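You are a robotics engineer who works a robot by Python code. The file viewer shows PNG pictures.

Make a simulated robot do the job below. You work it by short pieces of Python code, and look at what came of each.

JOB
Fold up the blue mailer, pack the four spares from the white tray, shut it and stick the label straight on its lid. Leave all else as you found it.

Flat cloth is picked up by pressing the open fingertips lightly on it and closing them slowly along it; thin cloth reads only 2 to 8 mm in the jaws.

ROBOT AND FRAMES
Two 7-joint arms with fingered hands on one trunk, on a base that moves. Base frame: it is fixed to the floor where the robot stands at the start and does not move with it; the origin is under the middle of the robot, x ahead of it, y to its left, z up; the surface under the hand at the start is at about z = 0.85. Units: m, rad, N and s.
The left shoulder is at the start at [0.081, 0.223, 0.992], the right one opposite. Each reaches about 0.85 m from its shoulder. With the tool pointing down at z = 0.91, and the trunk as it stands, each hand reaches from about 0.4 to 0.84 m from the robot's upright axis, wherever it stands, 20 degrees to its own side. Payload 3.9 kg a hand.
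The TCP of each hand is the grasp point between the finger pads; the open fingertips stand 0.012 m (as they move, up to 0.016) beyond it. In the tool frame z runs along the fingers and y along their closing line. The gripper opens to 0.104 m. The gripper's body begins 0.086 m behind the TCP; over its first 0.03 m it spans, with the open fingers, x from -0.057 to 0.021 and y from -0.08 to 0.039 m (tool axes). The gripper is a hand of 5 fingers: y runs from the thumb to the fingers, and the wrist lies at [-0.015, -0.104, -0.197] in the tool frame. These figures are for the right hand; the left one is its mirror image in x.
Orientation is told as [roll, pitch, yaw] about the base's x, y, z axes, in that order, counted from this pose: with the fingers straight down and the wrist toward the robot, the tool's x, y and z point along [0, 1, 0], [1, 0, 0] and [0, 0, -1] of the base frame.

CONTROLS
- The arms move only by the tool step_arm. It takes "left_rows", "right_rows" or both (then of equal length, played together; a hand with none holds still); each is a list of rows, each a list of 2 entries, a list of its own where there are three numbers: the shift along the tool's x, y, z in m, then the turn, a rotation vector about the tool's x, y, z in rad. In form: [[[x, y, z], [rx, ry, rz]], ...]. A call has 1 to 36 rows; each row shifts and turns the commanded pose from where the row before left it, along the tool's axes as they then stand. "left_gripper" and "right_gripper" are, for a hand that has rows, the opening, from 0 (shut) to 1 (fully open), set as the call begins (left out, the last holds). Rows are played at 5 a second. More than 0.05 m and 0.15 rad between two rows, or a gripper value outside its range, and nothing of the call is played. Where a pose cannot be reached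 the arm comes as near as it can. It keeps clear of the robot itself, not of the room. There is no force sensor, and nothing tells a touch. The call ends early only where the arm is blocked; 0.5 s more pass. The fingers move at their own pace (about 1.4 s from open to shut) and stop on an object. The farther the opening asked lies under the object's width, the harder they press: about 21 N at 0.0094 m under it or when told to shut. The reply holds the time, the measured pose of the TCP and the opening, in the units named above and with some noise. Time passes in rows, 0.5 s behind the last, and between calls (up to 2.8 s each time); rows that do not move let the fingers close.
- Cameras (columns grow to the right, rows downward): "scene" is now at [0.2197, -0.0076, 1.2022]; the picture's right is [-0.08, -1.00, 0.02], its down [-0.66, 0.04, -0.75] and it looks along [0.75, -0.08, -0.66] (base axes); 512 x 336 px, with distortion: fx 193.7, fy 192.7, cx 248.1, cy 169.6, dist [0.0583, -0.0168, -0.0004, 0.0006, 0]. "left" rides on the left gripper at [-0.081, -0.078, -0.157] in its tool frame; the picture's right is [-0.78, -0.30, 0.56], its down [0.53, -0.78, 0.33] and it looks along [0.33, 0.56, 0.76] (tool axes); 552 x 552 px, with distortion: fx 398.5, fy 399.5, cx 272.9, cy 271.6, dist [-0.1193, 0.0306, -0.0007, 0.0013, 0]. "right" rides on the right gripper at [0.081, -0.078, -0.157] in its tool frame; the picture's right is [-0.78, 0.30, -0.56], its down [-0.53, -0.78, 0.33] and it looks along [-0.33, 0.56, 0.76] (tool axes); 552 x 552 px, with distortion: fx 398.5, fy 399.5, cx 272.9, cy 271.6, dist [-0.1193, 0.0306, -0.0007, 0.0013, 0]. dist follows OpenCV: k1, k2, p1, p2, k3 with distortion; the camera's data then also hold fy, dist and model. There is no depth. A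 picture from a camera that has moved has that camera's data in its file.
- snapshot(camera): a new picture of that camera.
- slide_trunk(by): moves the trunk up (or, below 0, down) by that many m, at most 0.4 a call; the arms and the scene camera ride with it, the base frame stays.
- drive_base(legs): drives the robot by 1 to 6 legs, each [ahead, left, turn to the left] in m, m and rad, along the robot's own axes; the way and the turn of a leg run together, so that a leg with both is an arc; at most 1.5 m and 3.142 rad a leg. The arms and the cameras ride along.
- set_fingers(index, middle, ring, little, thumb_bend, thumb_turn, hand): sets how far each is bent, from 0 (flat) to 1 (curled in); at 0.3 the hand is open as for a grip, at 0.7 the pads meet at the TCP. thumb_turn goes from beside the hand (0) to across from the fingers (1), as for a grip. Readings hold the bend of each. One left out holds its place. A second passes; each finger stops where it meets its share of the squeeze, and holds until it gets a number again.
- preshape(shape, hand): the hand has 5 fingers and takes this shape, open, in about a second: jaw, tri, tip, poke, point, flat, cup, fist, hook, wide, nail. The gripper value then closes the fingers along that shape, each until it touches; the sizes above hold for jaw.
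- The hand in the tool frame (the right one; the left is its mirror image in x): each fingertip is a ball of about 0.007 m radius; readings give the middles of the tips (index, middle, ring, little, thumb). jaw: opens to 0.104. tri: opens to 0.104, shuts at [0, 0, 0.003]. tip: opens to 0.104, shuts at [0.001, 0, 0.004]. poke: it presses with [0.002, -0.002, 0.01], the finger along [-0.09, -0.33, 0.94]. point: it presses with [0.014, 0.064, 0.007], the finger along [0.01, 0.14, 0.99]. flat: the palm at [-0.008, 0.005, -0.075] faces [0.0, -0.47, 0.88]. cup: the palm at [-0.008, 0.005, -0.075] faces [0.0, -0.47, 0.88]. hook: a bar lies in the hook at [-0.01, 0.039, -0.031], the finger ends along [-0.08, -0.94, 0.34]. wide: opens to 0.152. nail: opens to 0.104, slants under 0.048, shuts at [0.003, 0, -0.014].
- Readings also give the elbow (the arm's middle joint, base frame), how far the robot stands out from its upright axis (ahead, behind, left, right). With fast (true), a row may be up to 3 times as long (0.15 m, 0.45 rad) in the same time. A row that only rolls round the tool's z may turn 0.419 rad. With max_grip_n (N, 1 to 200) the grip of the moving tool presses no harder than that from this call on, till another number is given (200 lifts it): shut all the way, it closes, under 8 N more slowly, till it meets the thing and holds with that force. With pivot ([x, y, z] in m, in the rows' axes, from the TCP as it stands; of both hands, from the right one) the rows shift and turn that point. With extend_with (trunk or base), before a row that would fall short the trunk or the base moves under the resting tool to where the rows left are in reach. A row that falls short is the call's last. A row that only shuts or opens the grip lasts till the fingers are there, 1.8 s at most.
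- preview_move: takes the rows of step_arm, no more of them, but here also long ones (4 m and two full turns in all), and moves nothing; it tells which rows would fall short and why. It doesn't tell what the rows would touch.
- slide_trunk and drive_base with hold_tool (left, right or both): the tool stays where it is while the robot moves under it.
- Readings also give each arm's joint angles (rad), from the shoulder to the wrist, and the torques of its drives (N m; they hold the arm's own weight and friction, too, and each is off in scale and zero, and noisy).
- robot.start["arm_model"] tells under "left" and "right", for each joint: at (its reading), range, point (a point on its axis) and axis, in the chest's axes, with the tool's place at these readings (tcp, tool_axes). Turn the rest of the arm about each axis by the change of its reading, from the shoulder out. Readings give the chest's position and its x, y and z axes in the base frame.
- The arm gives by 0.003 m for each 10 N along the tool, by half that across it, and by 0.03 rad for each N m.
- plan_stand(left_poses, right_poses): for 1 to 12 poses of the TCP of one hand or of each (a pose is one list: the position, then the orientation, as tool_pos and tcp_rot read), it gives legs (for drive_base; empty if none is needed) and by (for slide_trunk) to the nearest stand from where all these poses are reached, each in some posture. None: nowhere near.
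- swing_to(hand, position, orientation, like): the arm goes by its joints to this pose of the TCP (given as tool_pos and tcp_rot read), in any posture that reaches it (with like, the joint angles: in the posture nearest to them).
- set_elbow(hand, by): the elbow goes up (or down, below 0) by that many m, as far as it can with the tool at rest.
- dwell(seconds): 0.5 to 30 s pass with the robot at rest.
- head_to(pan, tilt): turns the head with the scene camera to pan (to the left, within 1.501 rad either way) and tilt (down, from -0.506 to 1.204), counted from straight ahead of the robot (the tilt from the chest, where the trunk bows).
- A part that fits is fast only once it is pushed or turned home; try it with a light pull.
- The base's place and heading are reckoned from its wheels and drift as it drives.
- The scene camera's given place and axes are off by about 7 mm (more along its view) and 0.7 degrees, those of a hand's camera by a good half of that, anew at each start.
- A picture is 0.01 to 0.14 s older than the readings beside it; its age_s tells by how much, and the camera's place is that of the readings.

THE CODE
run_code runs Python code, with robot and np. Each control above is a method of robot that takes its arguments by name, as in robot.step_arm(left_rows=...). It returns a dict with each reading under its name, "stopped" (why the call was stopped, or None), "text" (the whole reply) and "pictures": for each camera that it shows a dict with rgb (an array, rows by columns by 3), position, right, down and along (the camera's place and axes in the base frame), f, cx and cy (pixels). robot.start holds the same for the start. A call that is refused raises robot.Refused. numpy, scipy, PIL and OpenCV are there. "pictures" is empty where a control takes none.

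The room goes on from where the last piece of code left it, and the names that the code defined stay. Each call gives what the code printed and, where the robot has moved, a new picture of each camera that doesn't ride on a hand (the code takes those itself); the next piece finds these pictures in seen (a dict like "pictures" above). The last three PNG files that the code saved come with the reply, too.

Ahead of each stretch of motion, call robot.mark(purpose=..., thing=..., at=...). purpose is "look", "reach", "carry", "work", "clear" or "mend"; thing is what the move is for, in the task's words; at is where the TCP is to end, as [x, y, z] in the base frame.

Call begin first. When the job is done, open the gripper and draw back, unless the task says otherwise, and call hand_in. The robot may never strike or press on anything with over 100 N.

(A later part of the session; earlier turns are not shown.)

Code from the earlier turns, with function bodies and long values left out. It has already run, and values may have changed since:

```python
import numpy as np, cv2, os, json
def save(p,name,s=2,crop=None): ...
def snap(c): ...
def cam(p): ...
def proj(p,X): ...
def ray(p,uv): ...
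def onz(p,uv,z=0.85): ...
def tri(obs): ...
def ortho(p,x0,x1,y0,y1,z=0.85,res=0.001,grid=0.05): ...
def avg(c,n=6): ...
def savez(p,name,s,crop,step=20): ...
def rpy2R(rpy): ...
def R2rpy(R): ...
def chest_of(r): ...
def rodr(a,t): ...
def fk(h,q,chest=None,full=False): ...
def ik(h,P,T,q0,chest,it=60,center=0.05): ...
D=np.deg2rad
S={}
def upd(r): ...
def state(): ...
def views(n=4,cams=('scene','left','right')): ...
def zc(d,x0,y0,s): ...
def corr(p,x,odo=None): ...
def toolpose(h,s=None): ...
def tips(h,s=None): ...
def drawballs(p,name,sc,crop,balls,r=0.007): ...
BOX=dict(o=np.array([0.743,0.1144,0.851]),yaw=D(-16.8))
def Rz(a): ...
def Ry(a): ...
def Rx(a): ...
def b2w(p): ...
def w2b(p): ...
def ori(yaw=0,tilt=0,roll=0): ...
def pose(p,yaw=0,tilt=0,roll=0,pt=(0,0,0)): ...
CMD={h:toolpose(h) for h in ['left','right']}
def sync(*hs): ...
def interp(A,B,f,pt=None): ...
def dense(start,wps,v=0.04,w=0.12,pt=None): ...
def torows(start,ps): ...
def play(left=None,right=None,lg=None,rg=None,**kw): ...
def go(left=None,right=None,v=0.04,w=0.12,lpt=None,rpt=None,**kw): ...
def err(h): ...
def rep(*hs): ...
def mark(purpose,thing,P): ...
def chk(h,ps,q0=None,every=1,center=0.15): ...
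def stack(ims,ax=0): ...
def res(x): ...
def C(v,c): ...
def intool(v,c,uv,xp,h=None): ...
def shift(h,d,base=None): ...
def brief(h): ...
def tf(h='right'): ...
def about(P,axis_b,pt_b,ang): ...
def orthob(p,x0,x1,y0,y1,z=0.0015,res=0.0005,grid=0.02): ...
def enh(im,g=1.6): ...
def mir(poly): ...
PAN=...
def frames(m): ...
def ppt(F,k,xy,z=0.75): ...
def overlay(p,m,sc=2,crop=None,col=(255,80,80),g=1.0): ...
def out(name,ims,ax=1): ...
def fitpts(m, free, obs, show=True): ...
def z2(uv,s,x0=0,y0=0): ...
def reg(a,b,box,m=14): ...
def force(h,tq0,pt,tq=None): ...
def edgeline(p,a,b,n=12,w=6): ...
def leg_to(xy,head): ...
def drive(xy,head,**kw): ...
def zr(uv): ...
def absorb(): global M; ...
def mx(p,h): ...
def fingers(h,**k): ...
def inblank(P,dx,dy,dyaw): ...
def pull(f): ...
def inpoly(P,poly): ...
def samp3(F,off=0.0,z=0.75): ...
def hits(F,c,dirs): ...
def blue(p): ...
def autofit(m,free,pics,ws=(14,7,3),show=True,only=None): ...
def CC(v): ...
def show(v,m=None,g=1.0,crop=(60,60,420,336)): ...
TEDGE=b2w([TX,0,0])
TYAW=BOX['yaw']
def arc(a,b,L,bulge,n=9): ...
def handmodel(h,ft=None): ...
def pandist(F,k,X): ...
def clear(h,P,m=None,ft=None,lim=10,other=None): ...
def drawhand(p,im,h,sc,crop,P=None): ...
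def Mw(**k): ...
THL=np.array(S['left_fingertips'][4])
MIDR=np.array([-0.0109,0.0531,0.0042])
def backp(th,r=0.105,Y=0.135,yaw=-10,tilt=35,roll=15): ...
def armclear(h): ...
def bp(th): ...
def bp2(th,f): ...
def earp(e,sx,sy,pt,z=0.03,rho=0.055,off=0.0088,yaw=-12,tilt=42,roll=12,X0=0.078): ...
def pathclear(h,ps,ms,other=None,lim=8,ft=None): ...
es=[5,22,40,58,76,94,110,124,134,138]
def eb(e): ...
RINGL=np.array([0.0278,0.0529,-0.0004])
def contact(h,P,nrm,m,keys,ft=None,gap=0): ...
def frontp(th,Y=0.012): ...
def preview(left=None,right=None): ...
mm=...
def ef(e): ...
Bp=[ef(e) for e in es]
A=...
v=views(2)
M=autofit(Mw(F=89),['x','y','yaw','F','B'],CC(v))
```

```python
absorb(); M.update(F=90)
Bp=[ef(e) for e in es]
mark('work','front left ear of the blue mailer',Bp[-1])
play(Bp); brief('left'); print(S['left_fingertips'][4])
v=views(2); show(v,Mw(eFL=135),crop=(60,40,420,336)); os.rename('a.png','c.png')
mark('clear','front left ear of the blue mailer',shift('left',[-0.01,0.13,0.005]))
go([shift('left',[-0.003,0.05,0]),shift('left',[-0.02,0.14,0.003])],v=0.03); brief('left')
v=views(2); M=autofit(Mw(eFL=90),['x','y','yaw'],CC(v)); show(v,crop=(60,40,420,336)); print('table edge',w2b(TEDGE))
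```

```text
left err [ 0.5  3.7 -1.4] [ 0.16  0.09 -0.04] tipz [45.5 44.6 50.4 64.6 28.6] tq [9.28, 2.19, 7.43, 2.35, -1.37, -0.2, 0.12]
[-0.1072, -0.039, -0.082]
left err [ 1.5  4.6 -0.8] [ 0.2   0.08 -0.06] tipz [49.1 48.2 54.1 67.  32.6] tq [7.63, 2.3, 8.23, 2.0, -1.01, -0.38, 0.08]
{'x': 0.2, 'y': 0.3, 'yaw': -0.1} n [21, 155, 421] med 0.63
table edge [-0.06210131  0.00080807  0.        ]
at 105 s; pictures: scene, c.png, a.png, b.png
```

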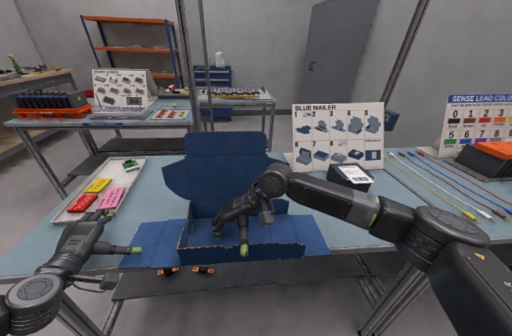

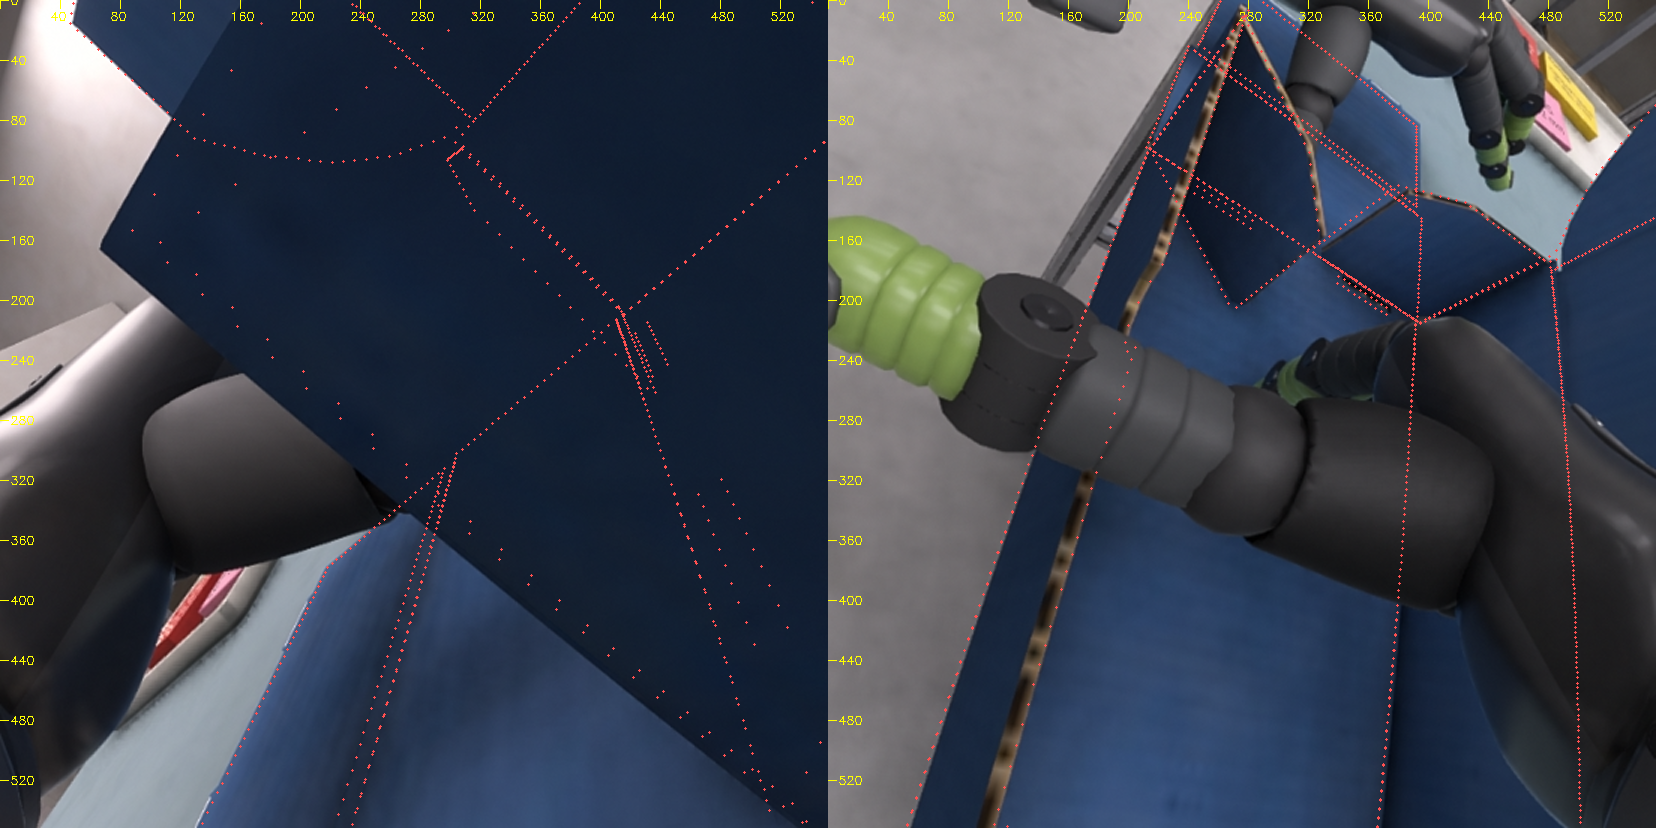

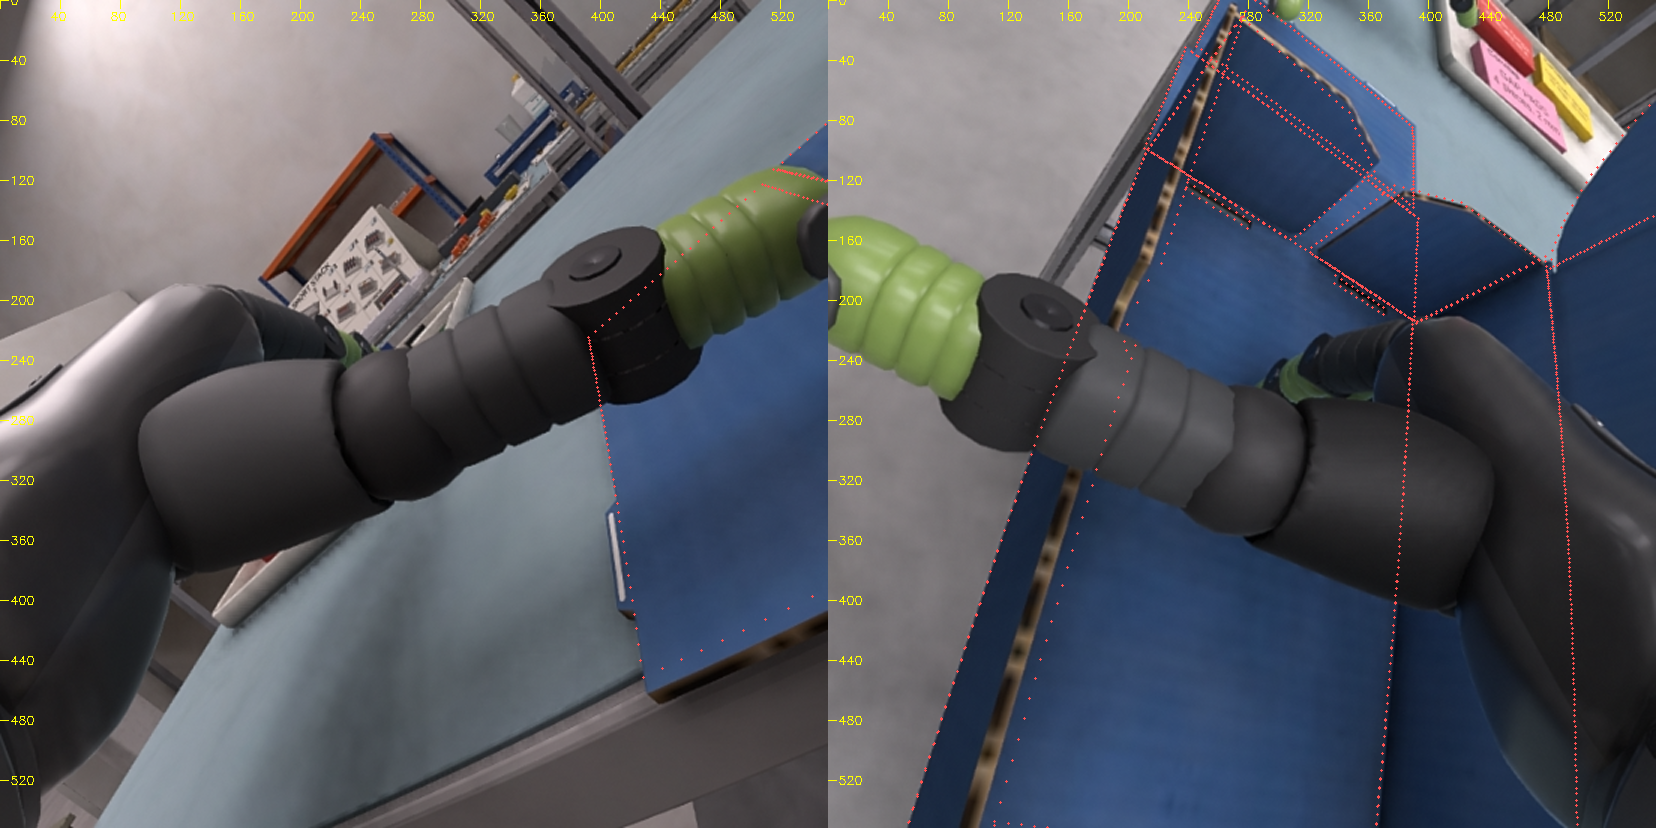

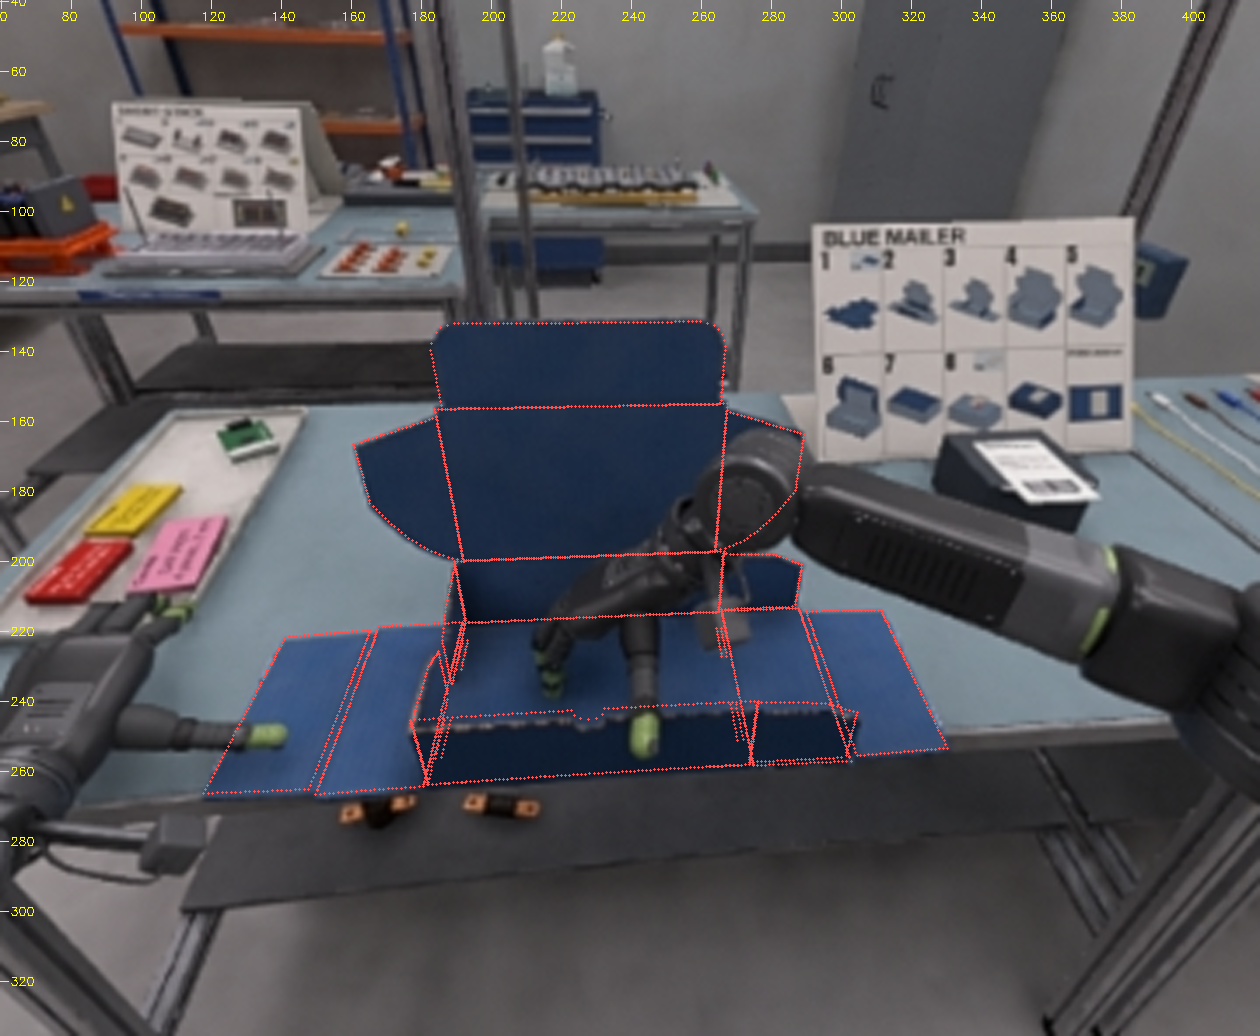

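```python
absorb(); M.update(F=87.5,eFL=90,eBL=91,B=89)
pl=C(v,'left'); print('edge pts',np.round(w2b(onz(pl,[z2((643,675),1.5),z2((300,818),1.5),z2((645,690),1.5),z2((330,818),1.5)],BOX['o'][2])),4), 'corner',np.round(w2b(onz(pl,z2((648,692),1.5),BOX['o'][2]+0.0015)),4))
IDXR=np.array(S['right_fingertips'][0]); print(IDXR, np.round(w2b(tips('right')),4))
Pc,d=contact('right',pose([-0.07,0.004,0.015],80,-4,pt=IDXR),[1,0,0],M,['F']); print(d,clear('right',Pc,M,lim=12))
def sidep(sy,Y,z,X,pt,roll=22,tilt=45,yaw=0): return pose([X,sy*Y,z],yaw*sy,tilt,roll*sy,pt=pt)
def sidearc(sy,al,pt,r=0.064,**k):
    t=D(al); return sidep(sy,0.1235+r*np.cos(t)+0.0087*np.sin(t),r*np.sin(t)-0.0087*np.cos(t),pt=pt,**k)
def stage1(sy,pt,X=-0.062):
    pre=[sidep(sy,0.297,0.022,X,pt),sidep(sy,0.296,-0.004,X,pt),sidep(sy,0.286,-0.013,X,pt),sidep(sy,0.266,-0.013,X,pt)]
    up=[sidep(sy,0.252,-0.004,X,pt),sidep(sy,0.232,0.009,X,pt,roll=20),sidep(sy,0.21,0.018,X+0.004,pt,roll=17)]+[sidearc(sy,a,pt,X=X+0.012+0.016*f,roll=15-9*f) for a,f in zip((28,42,56,69,80,87,90),(0,0.3,0.6,0.9,1,1,1))]
    return pre,up
TE0=TEDGE.copy(); TEDGE=b2w([-0.045,0,0])
pre,up=stage1(1,THL)
print(pathclear('left',pre,M)); print(pathclear('left',up,[Mw(oL=a) for a in (7,17,25,30,42,56,69,80,87,90)]))
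TEDGE=TE0
chk('left',[shift('left',[-0.022,0,0],p) for p in pre+up],every=2,center=0.05);
```

```text
edge pts [[-0.0721  0.2793  0.    ]
 [-0.0687  0.3705  0.    ]
 [-0.0748  0.2793  0.    ]
 [-0.0721  0.3569  0.    ]] corner [-0.0767  0.2779  0.0015]
[0.0065 0.0517 0.0036] [[-0.0082  0.0326  0.0111]
 [ 0.008   0.0303  0.0112]
 [ 0.0252  0.0276  0.0144]
 [ 0.0418  0.0246  0.0306]
 [-0.1236 -0.0357  0.1037]]
-0.0035000000000000447 {'index:F': 0, 'indextip:F': 0, 'indextip:base': 7, 'middletip:base': 8, 'middletip:table': 9, 'ringtip:base': 11}
{'thumbtip:table': (-1, 1), 'thumb:iL': (-1, 3), 'thumb:table': (2, 1), 'thumbtip:iL': (6, 3)}
{'thumbtip:table': (0, 0), 'thumb:iL': (1, 0), 'thumbtip:oL': (1, 6), 'thumb:table': (3, 0), 'palm:iL': (3, 3), 'thumbtip:eFL': (4, 9), 'thumb:oL': (6, 3), 'thumb:sL': (6, 3), 'thumbtip:sL': (8, 4)}
0 [ 1.31  1.47 -1.82  2.12 -0.56 -1.04  1.81] e 0.0000 m 0.40 elbow [-0.45  0.53  0.23] wrist [-0.24  0.37  0.08]
2 [ 1.09  1.4  -1.68  2.06 -0.64 -1.1   1.85] e 0.0000 m 0.45 elbow [-0.43  0.52  0.21] wrist [-0.24  0.36  0.05]
4 [ 0.98  1.35 -1.54  2.13 -0.59 -1.18  1.74] e 0.0000 m 0.38 elbow [-0.42  0.52  0.19] wrist [-0.24  0.32  0.06]
6 [ 0.94  1.28 -1.43  2.18 -0.52 -1.16  1.67] e 0.0000 m 0.33 elbow [-0.41  0.51  0.18] wrist [-0.23  0.29  0.07]
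8 [ 0.92  1.2  -1.33  2.17 -0.45 -1.12  1.61] e 0.0000 m 0.34 elbow [-0.39  0.5   0.16] wrist [-0.21  0.27  0.09]
10 [ 0.92  1.15 -1.25  2.15 -0.38 -1.05  1.58] e 0.0000 m 0.36 elbow [-0.38  0.5   0.15] wrist [-0.19  0.26  0.1 ]
12 [ 0.9   1.09 -1.2   2.16 -0.36 -1.07  1.52] e 0.0000 m 0.35 elbow [-0.37  0.49  0.14] wrist [-0.19  0.25  0.11]
13 [ 0.88  1.08 -1.18  2.16 -0.36 -1.08  1.51] e 0.0000 m 0.35 elbow [-0.37  0.49  0.14] wrist [-0.19  0.24  0.11]
at 105 s; pictures: none, as the robot has not moved
```

```python
Pc=pose([-0.0735,0.018,0.016],80,-4,pt=IDXR)
Rh5=pose([-0.028,0.002,0.001],80,-2,pt=MIDR)
mark('carry','blue mailer',shift('right',[-0.023,0,0],Pc))
Rp=dense(CMD['right'],[shift('right',[-0.004,0,0.012]),shift('right',[0.012,0,0],Pc)+(0.025,),Pc+(0.012,),shift('right',[-0.024,0,0],Pc)+(0.008,),shift('right',[0,0,0.014],Rh5)+(0.022,),Rh5+(0.005,)])
Lp=dense(CMD['left'],[sidep(1,0.30,0.025,-0.087,THL)],v=0.02,w=0.05)
play(Lp,Rp); brief('right')
v=views(2); M=autofit(Mw(x=-22),['x','y','yaw','F'],CC(v)); absorb(); show(v,crop=(60,40,420,336)); print('table edge',w2b(TEDGE),np.rad2deg(TYAW-BOX['yaw']))
```

```text
right err [-0.2  0.4  7.1] [ 1.05 -0.6  -0.31] tipz [ 9.7  9.3 13.2 29.5 99.8] tq [8.66, 0.39, 3.3, 0.0, -0.4, -0.52, -0.45]
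{'x': -21.0, 'y': -0.5, 'yaw': 1.3, 'F': 82.6} n [162, 409] med 0.63
table edge [-0.04127225  0.00192147  0.        ] -0.007648551915155505
at 109 s; pictures: scene, a.png, b.png
```

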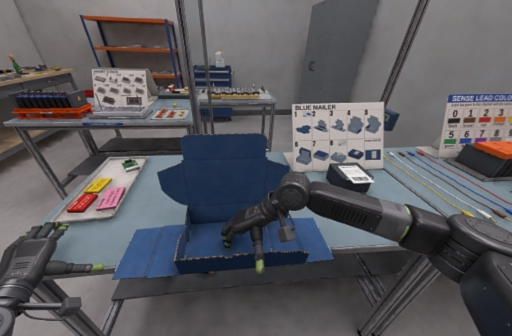

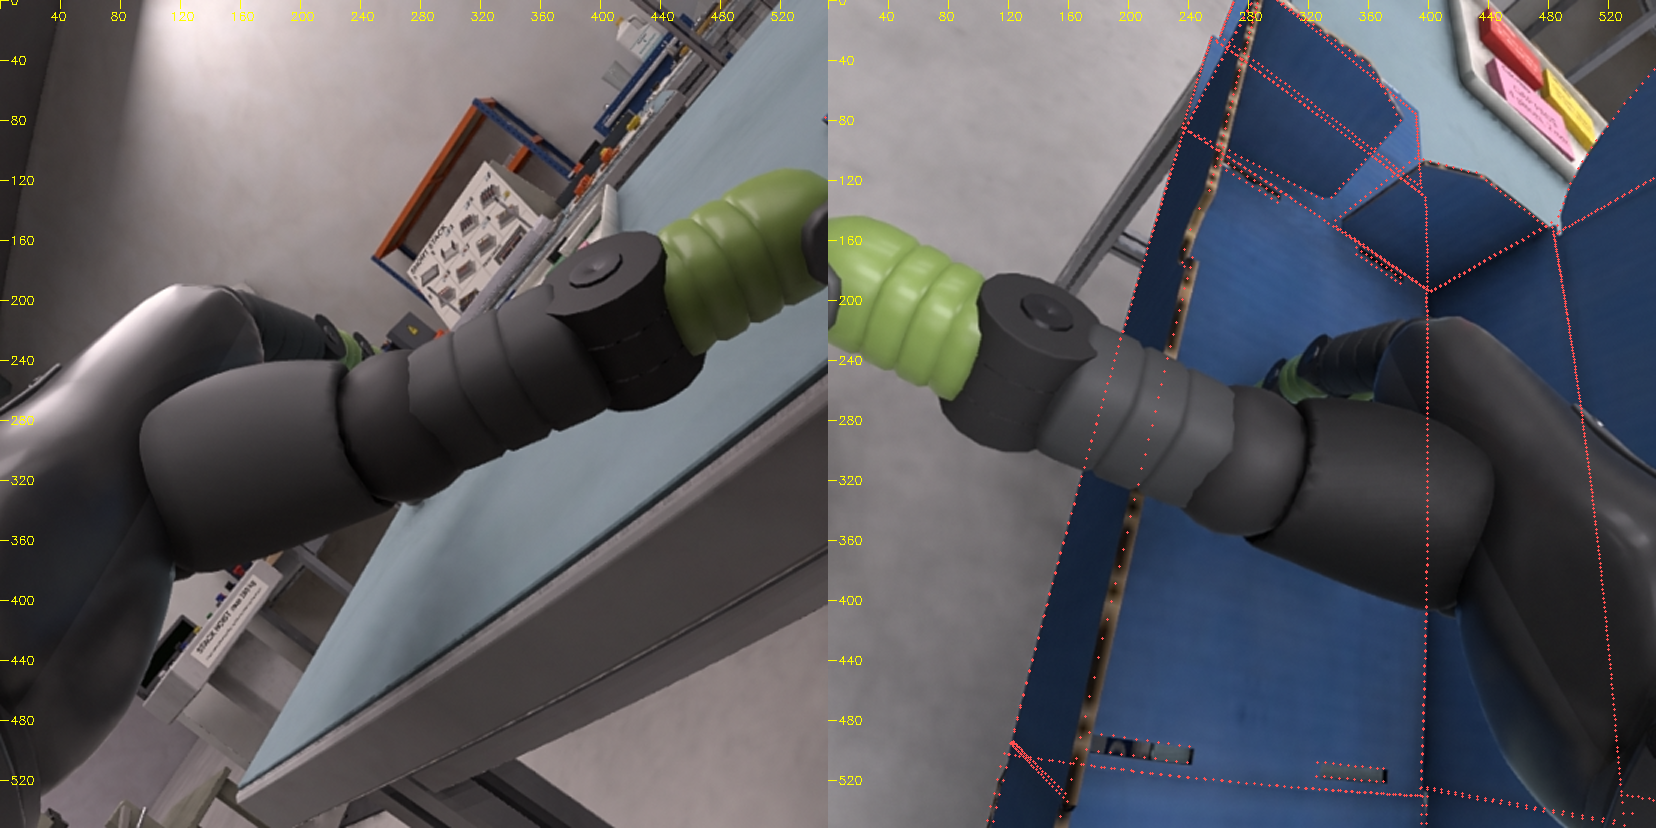

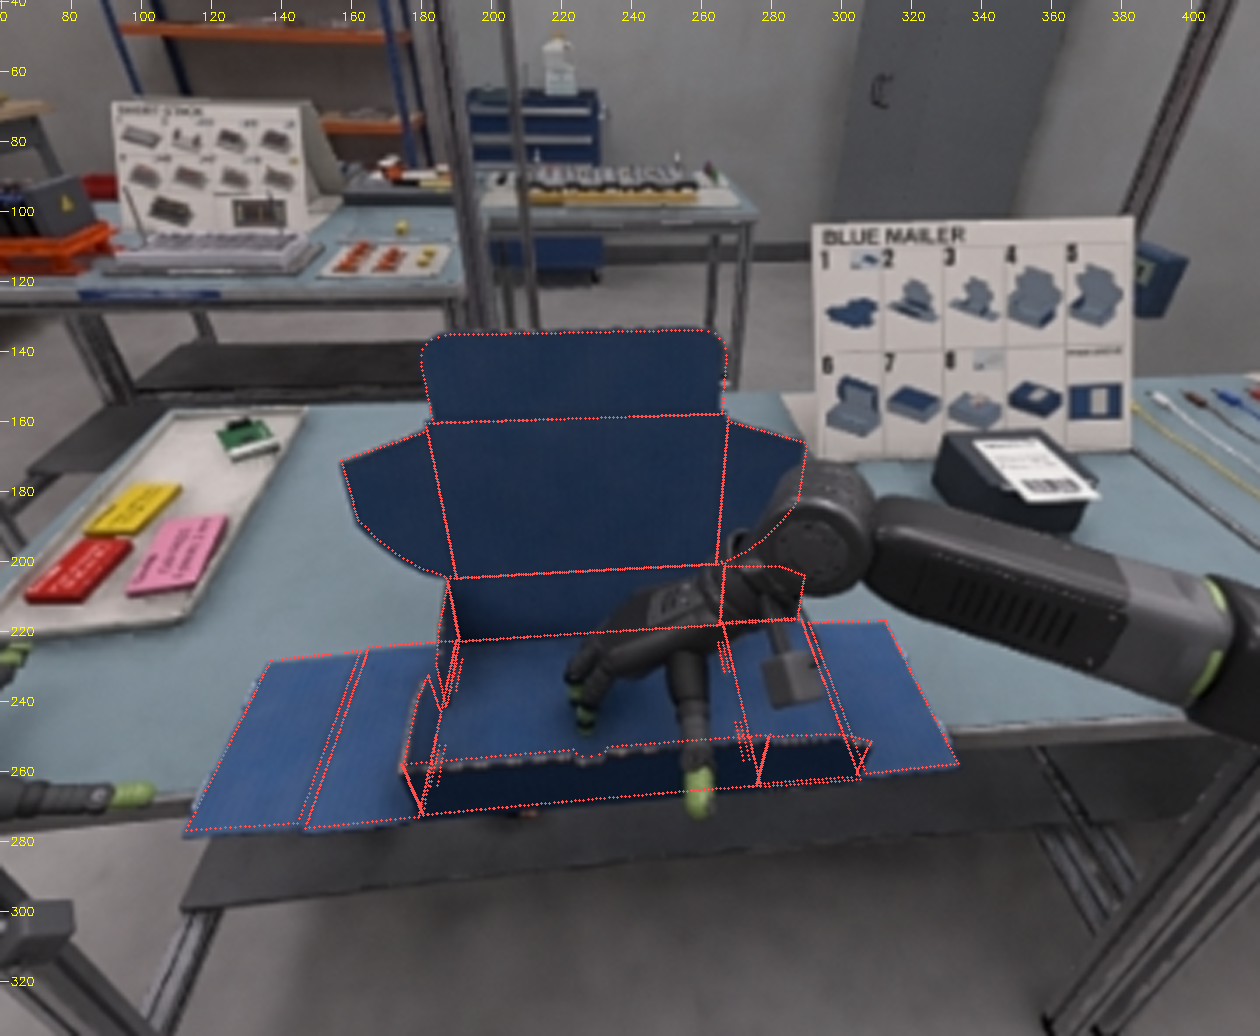

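```python
v=views(3); show(v)
print(PAN)
```

```text
{'base': (None, None, None, [(-79.5, 123.5), (79.5, 123.5), (79.5, -123.5), (-79.5, -123.5)]), 'F': ('base', (-79.5, 0), (0, 1, 0), [(-79.5, 120.8), (-154.7, 120.8), (-154.7, 11.3), (-149, 9.8), (-145, 5.6), (-143.4, 0), (-145, -5.6), (-149, -9.8), (-154.7, -11.3), (-154.7, -120.8), (-79.5, -120.8)]), 'B': ('base', (79.5, 0), (0, -1, 0), [(79.5, 120.8), (155.5, 120.8), (155.5, -120.8), (79.5, -120.8)]), 'lid': ('B', (155.5, 0), (0, -1, 0), [(155.5, 112.8), (310, 112.8), (310, -112.8), (155.5, -112.8)]), 'tuck': ('lid', (310, 0), (0, -1, 0), [(310, 107.5), (359, 107.5), (369, 105), (376, 98), (379, 88), (379, -88), (376, -98), (369, -105), (359, -107.5), (310, -107.5)]), 'eFL': ('F', (0, 120), (1, 0, 0), [(-82.6, 120), (-82.6, 192), (-85.8, 195.1), (-136.6, 195.1), (-149.2, 170), (-152.7, 120)]), 'eBL': ('B', (0, 120), (1, 0, 0), [(82.6, 120), (82.6, 192), (85.8, 195.1), (136.6, 195.1), (149.2, 170), (152.7, 120)]), 'dL': ('lid', (0, 112.5), (1, 0, 0), [(157.3, 112.5), (159, 122), (168, 138), (181, 152), (200, 166), (222.8, 178.3), (280, 178.3), (303, 112.5)]), 'oL': ('base', (0, 123.5), (1, 0, 0), [(-80.6, 123.5), (-80.6, 199.5), (80.6, 199.5), (80.6, 123.5)]), 'sL': ('oL', (0, 199.3), (1, 0, 0), [(-76.6, 199.3), (-76.4, 205.6), (76.4, 205.6), (76.6, 199.3)]), 'iL': ('sL', (0, 205.6), (1, 0, 0), [(-76.4, 205.6), (-73.3, 278.8), (73.3, 278.8), (76.4, 205.6)]), 'eFR': ('F', (0, -120), (-1, 0, 0), [(-82.6, -120), (-82.6, -192), (-85.8, -195.1), (-136.6, -195.1), (-149.2, -170), (-152.7, -120)]), 'eBR': ('B', (0, -120), (-1, 0, 0), [(82.6, -120), (82.6, -192), (85.8, -195.1), (136.6, -195.1), (149.2, -170), (152.7, -120)]), 'dR': ('lid', (0, -112.5), (-1, 0, 0), [(157.3, -112.5), (159, -122), (168, -138), (181, -152), (200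, -166), (222.8, -178.3), (280, -178.3), (303, -112.5)]), 'oR': ('base', (0, -123.5), (-1, 0, 0), [(-80.6, -123.5), (-80.6, -199.5), (80.6, -199.5), (80.6, -123.5)]), 'sR': ('oR', (0, -199.3), (-1, 0, 0), [(-76.6, -199.3), (-76.4, -205.6), (76.4, -205.6), (76.6, -199.3)]), 'iR': ('sR', (0, -205.6), (-1, 0, 0), [(-76.4, -205.6), (-73.3, -278.8), (73.3, -278.8), (76.4, -205.6)])}
at 109 s; pictures: a.png, b.png
```

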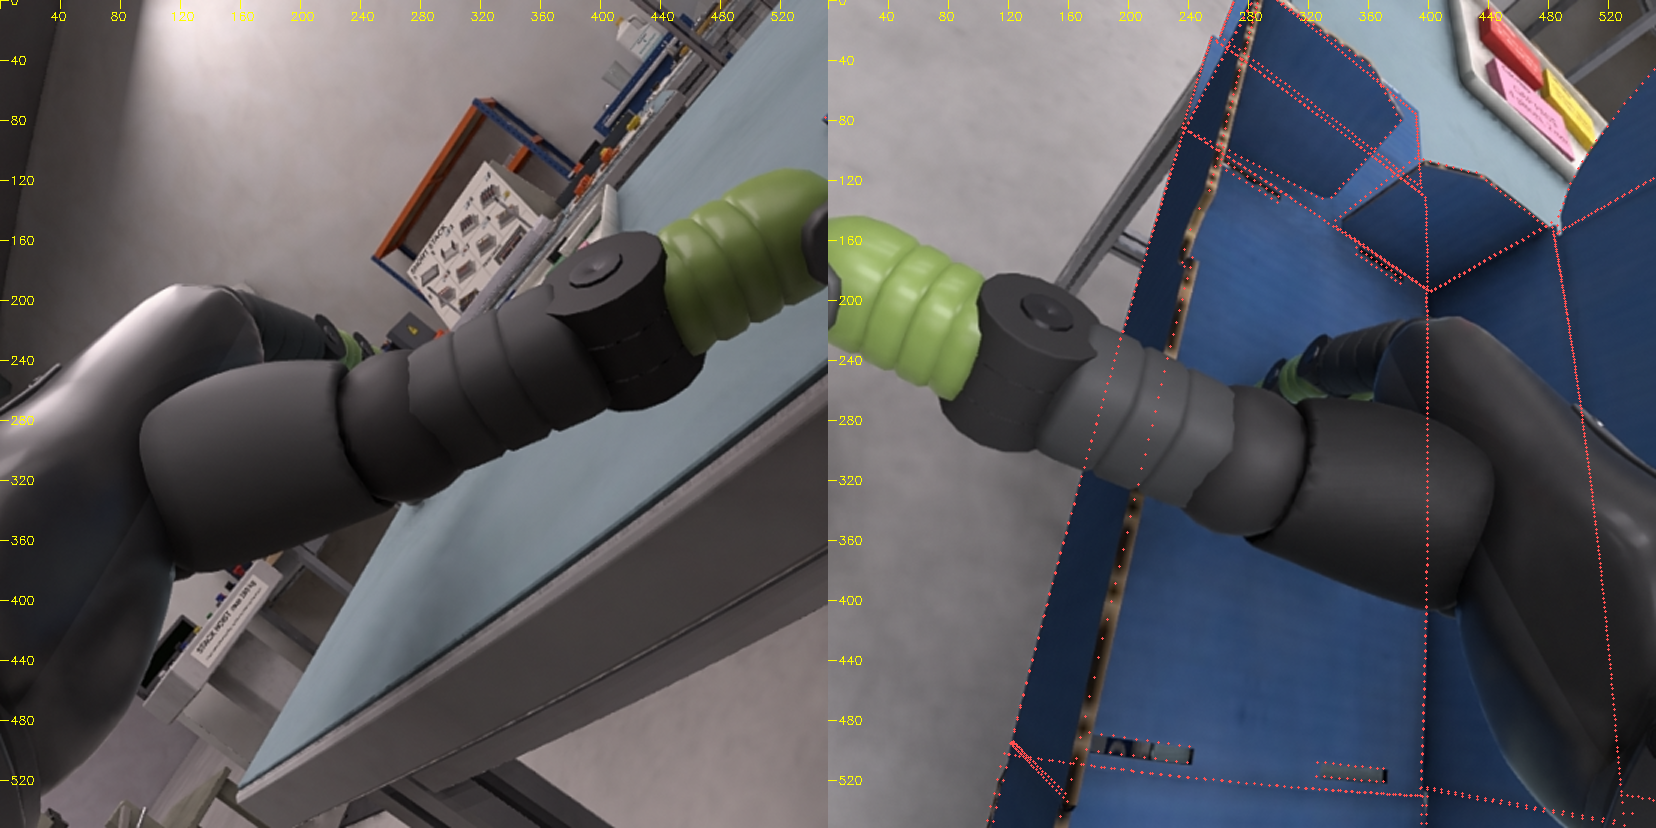

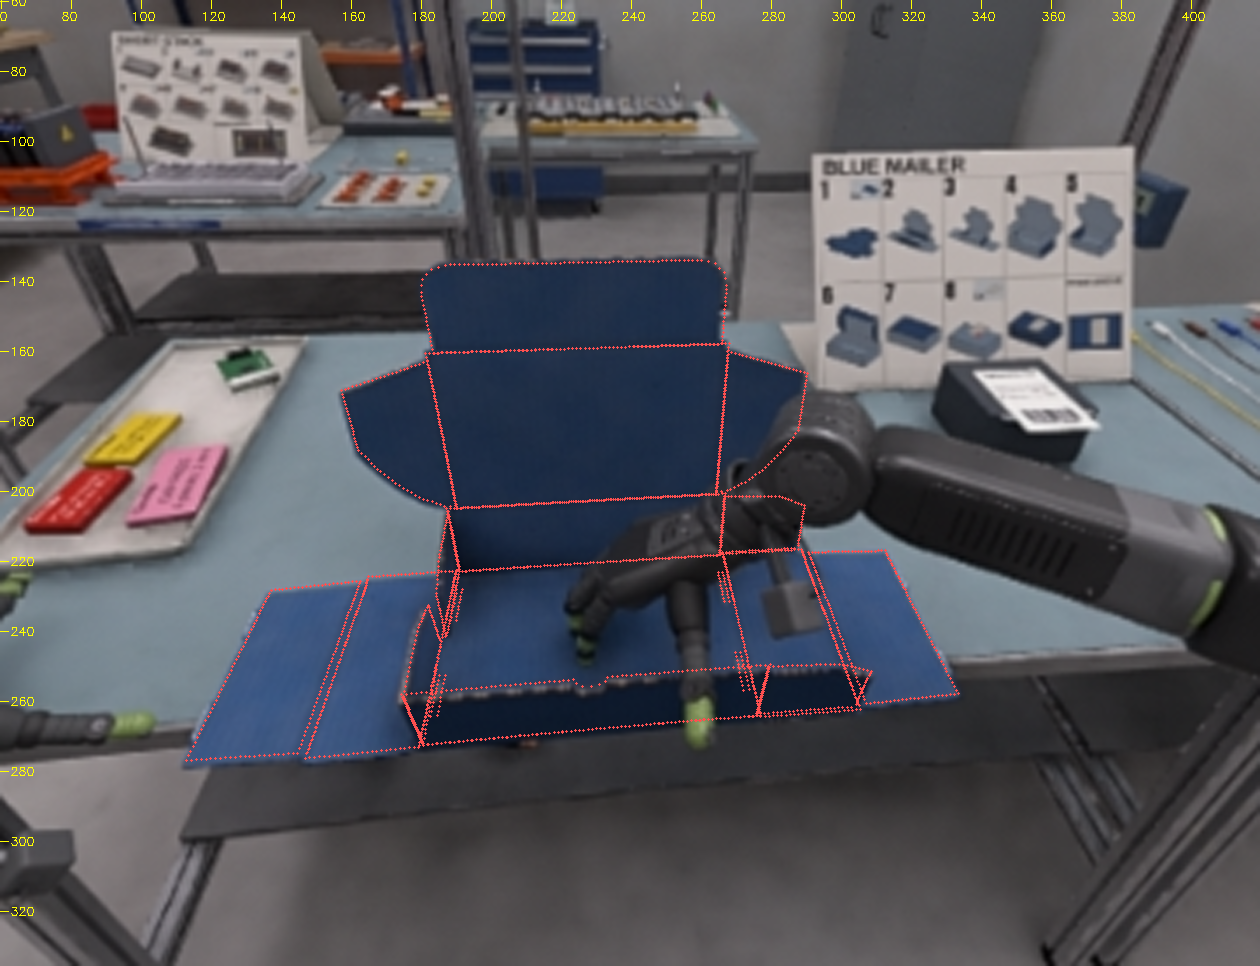

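```python
pre,up=stage1(1,THL,X=-0.064)
print(pathclear('left',dense(CMD['left'],pre,0.01),M))
mark('reach','mailer left side wall',pre[-1])
r=go(left=pre,v=0.02,lpt=THL); rep()
v=views(2); show(v)
```

```text
{'thumb:iL': (-1, 7), 'thumbtip:iL': (6, 6)}
left err [-0.1  2.6 -0.5] [ 0.12 -0.15 -0.19] tcp [ -8.6 400.6 -12.6] w 0.1498 bend [0.3, 0.35, 0.35, 0.35, 0.15, 0.07]
   tips [[36.1, 396.1, 25.0], [29.3, 411.8, 25.7], [22.0, 426.5, 33.0], [4.6, 435.2, 45.4], [-62.8, 269.9, -15.0]]
   q [1.321, 1.358, -1.974, 2.121, -0.623, -1.234, 1.873] tq [5.94, 6.76, 6.71, 1.93, -1.11, -0.38, 0.16]
right err [-0.4  0.9  7.1] [ 1.14 -0.7  -0.19] tcp [-28.4 -46.2  14.2] w 0.1495 bend [0.35, 0.34, 0.35, 0.36, 0.15, 0.03]
   tips [[-24.1, 7.3, 9.8], [-7.3, 3.7, 10.2], [8.8, -0.2, 13.3], [25.1, -4.1, 29.7], [-142.3, -62.4, 99.6]]
   q [1.426, 0.639, -1.379, 1.77, 1.562, -1.04, -0.304] tq [9.78, 0.51, 3.32, -0.49, -0.47, -0.63, -0.49]
at 110 s; pictures: scene, a.png, b.png
```

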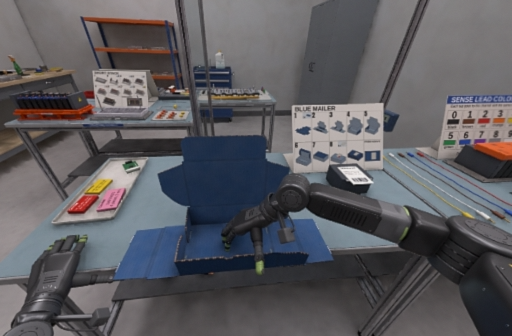

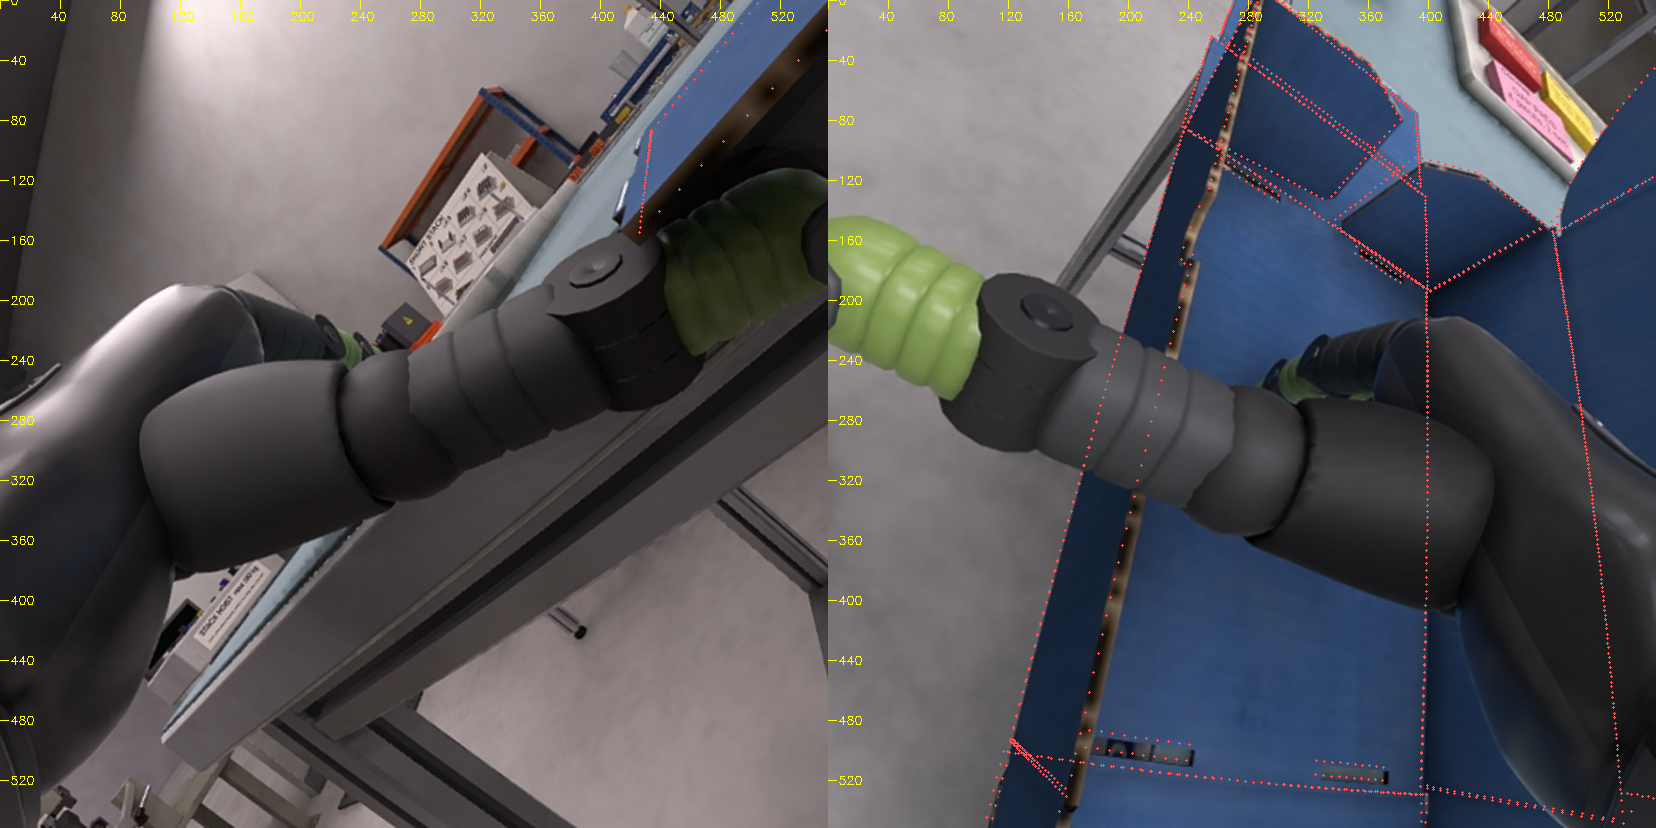

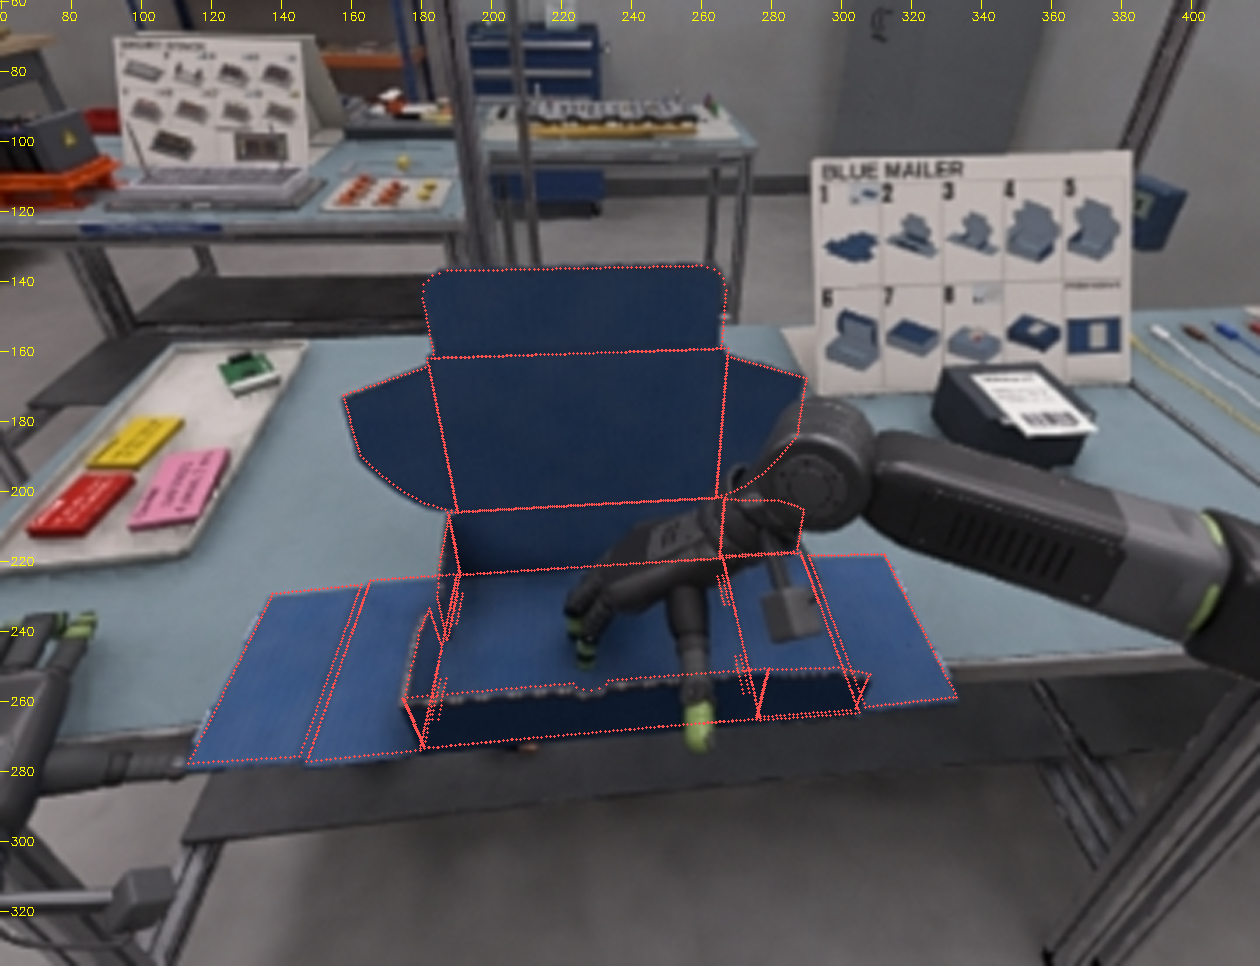

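```python
mark('work','mailer left side wall',up[5])
r=go(left=up[:6],v=0.016,lpt=THL); rep()
v=views(2); m=Mw(oL=56); show(v,m)
```

```text
left err [-0.3  3.6 -1.4] [ 0.22 -0.27 -0.6 ] tcp [ 32.3 290.7  28.3] w 0.1499 bend [0.3, 0.35, 0.35, 0.35, 0.17, 0.11]
   tips [[76.1, 284.8, 66.7], [71.9, 301.3, 65.0], [67.1, 318.0, 69.9], [51.5, 331.0, 80.7], [-41.6, 173.0, 41.7]]
   q [1.438, 1.196, -1.901, 2.199, -0.424, -1.199, 1.806] tq [8.61, 1.54, 8.98, 2.59, -1.36, -0.29, 0.33]
right err [-1.1  3.7  9. ] [ 1.5  -0.65 -0.14] tcp [-29.1 -43.4  16.1] w 0.1497 bend [0.35, 0.35, 0.35, 0.36, 0.15, 0.03]
   tips [[-24.9, 10.1, 12.0], [-6.9, 5.1, 11.0], [8.1, 2.6, 15.5], [24.4, -1.3, 31.8], [-142.8, -60.2, 101.5]]
   q [1.433, 0.639, -1.374, 1.777, 1.564, -1.042, -0.3] tq [8.11, 2.13, 2.55, -0.85, -0.61, -1.05, -0.41]
at 113 s; pictures: scene, a.png, b.png
```

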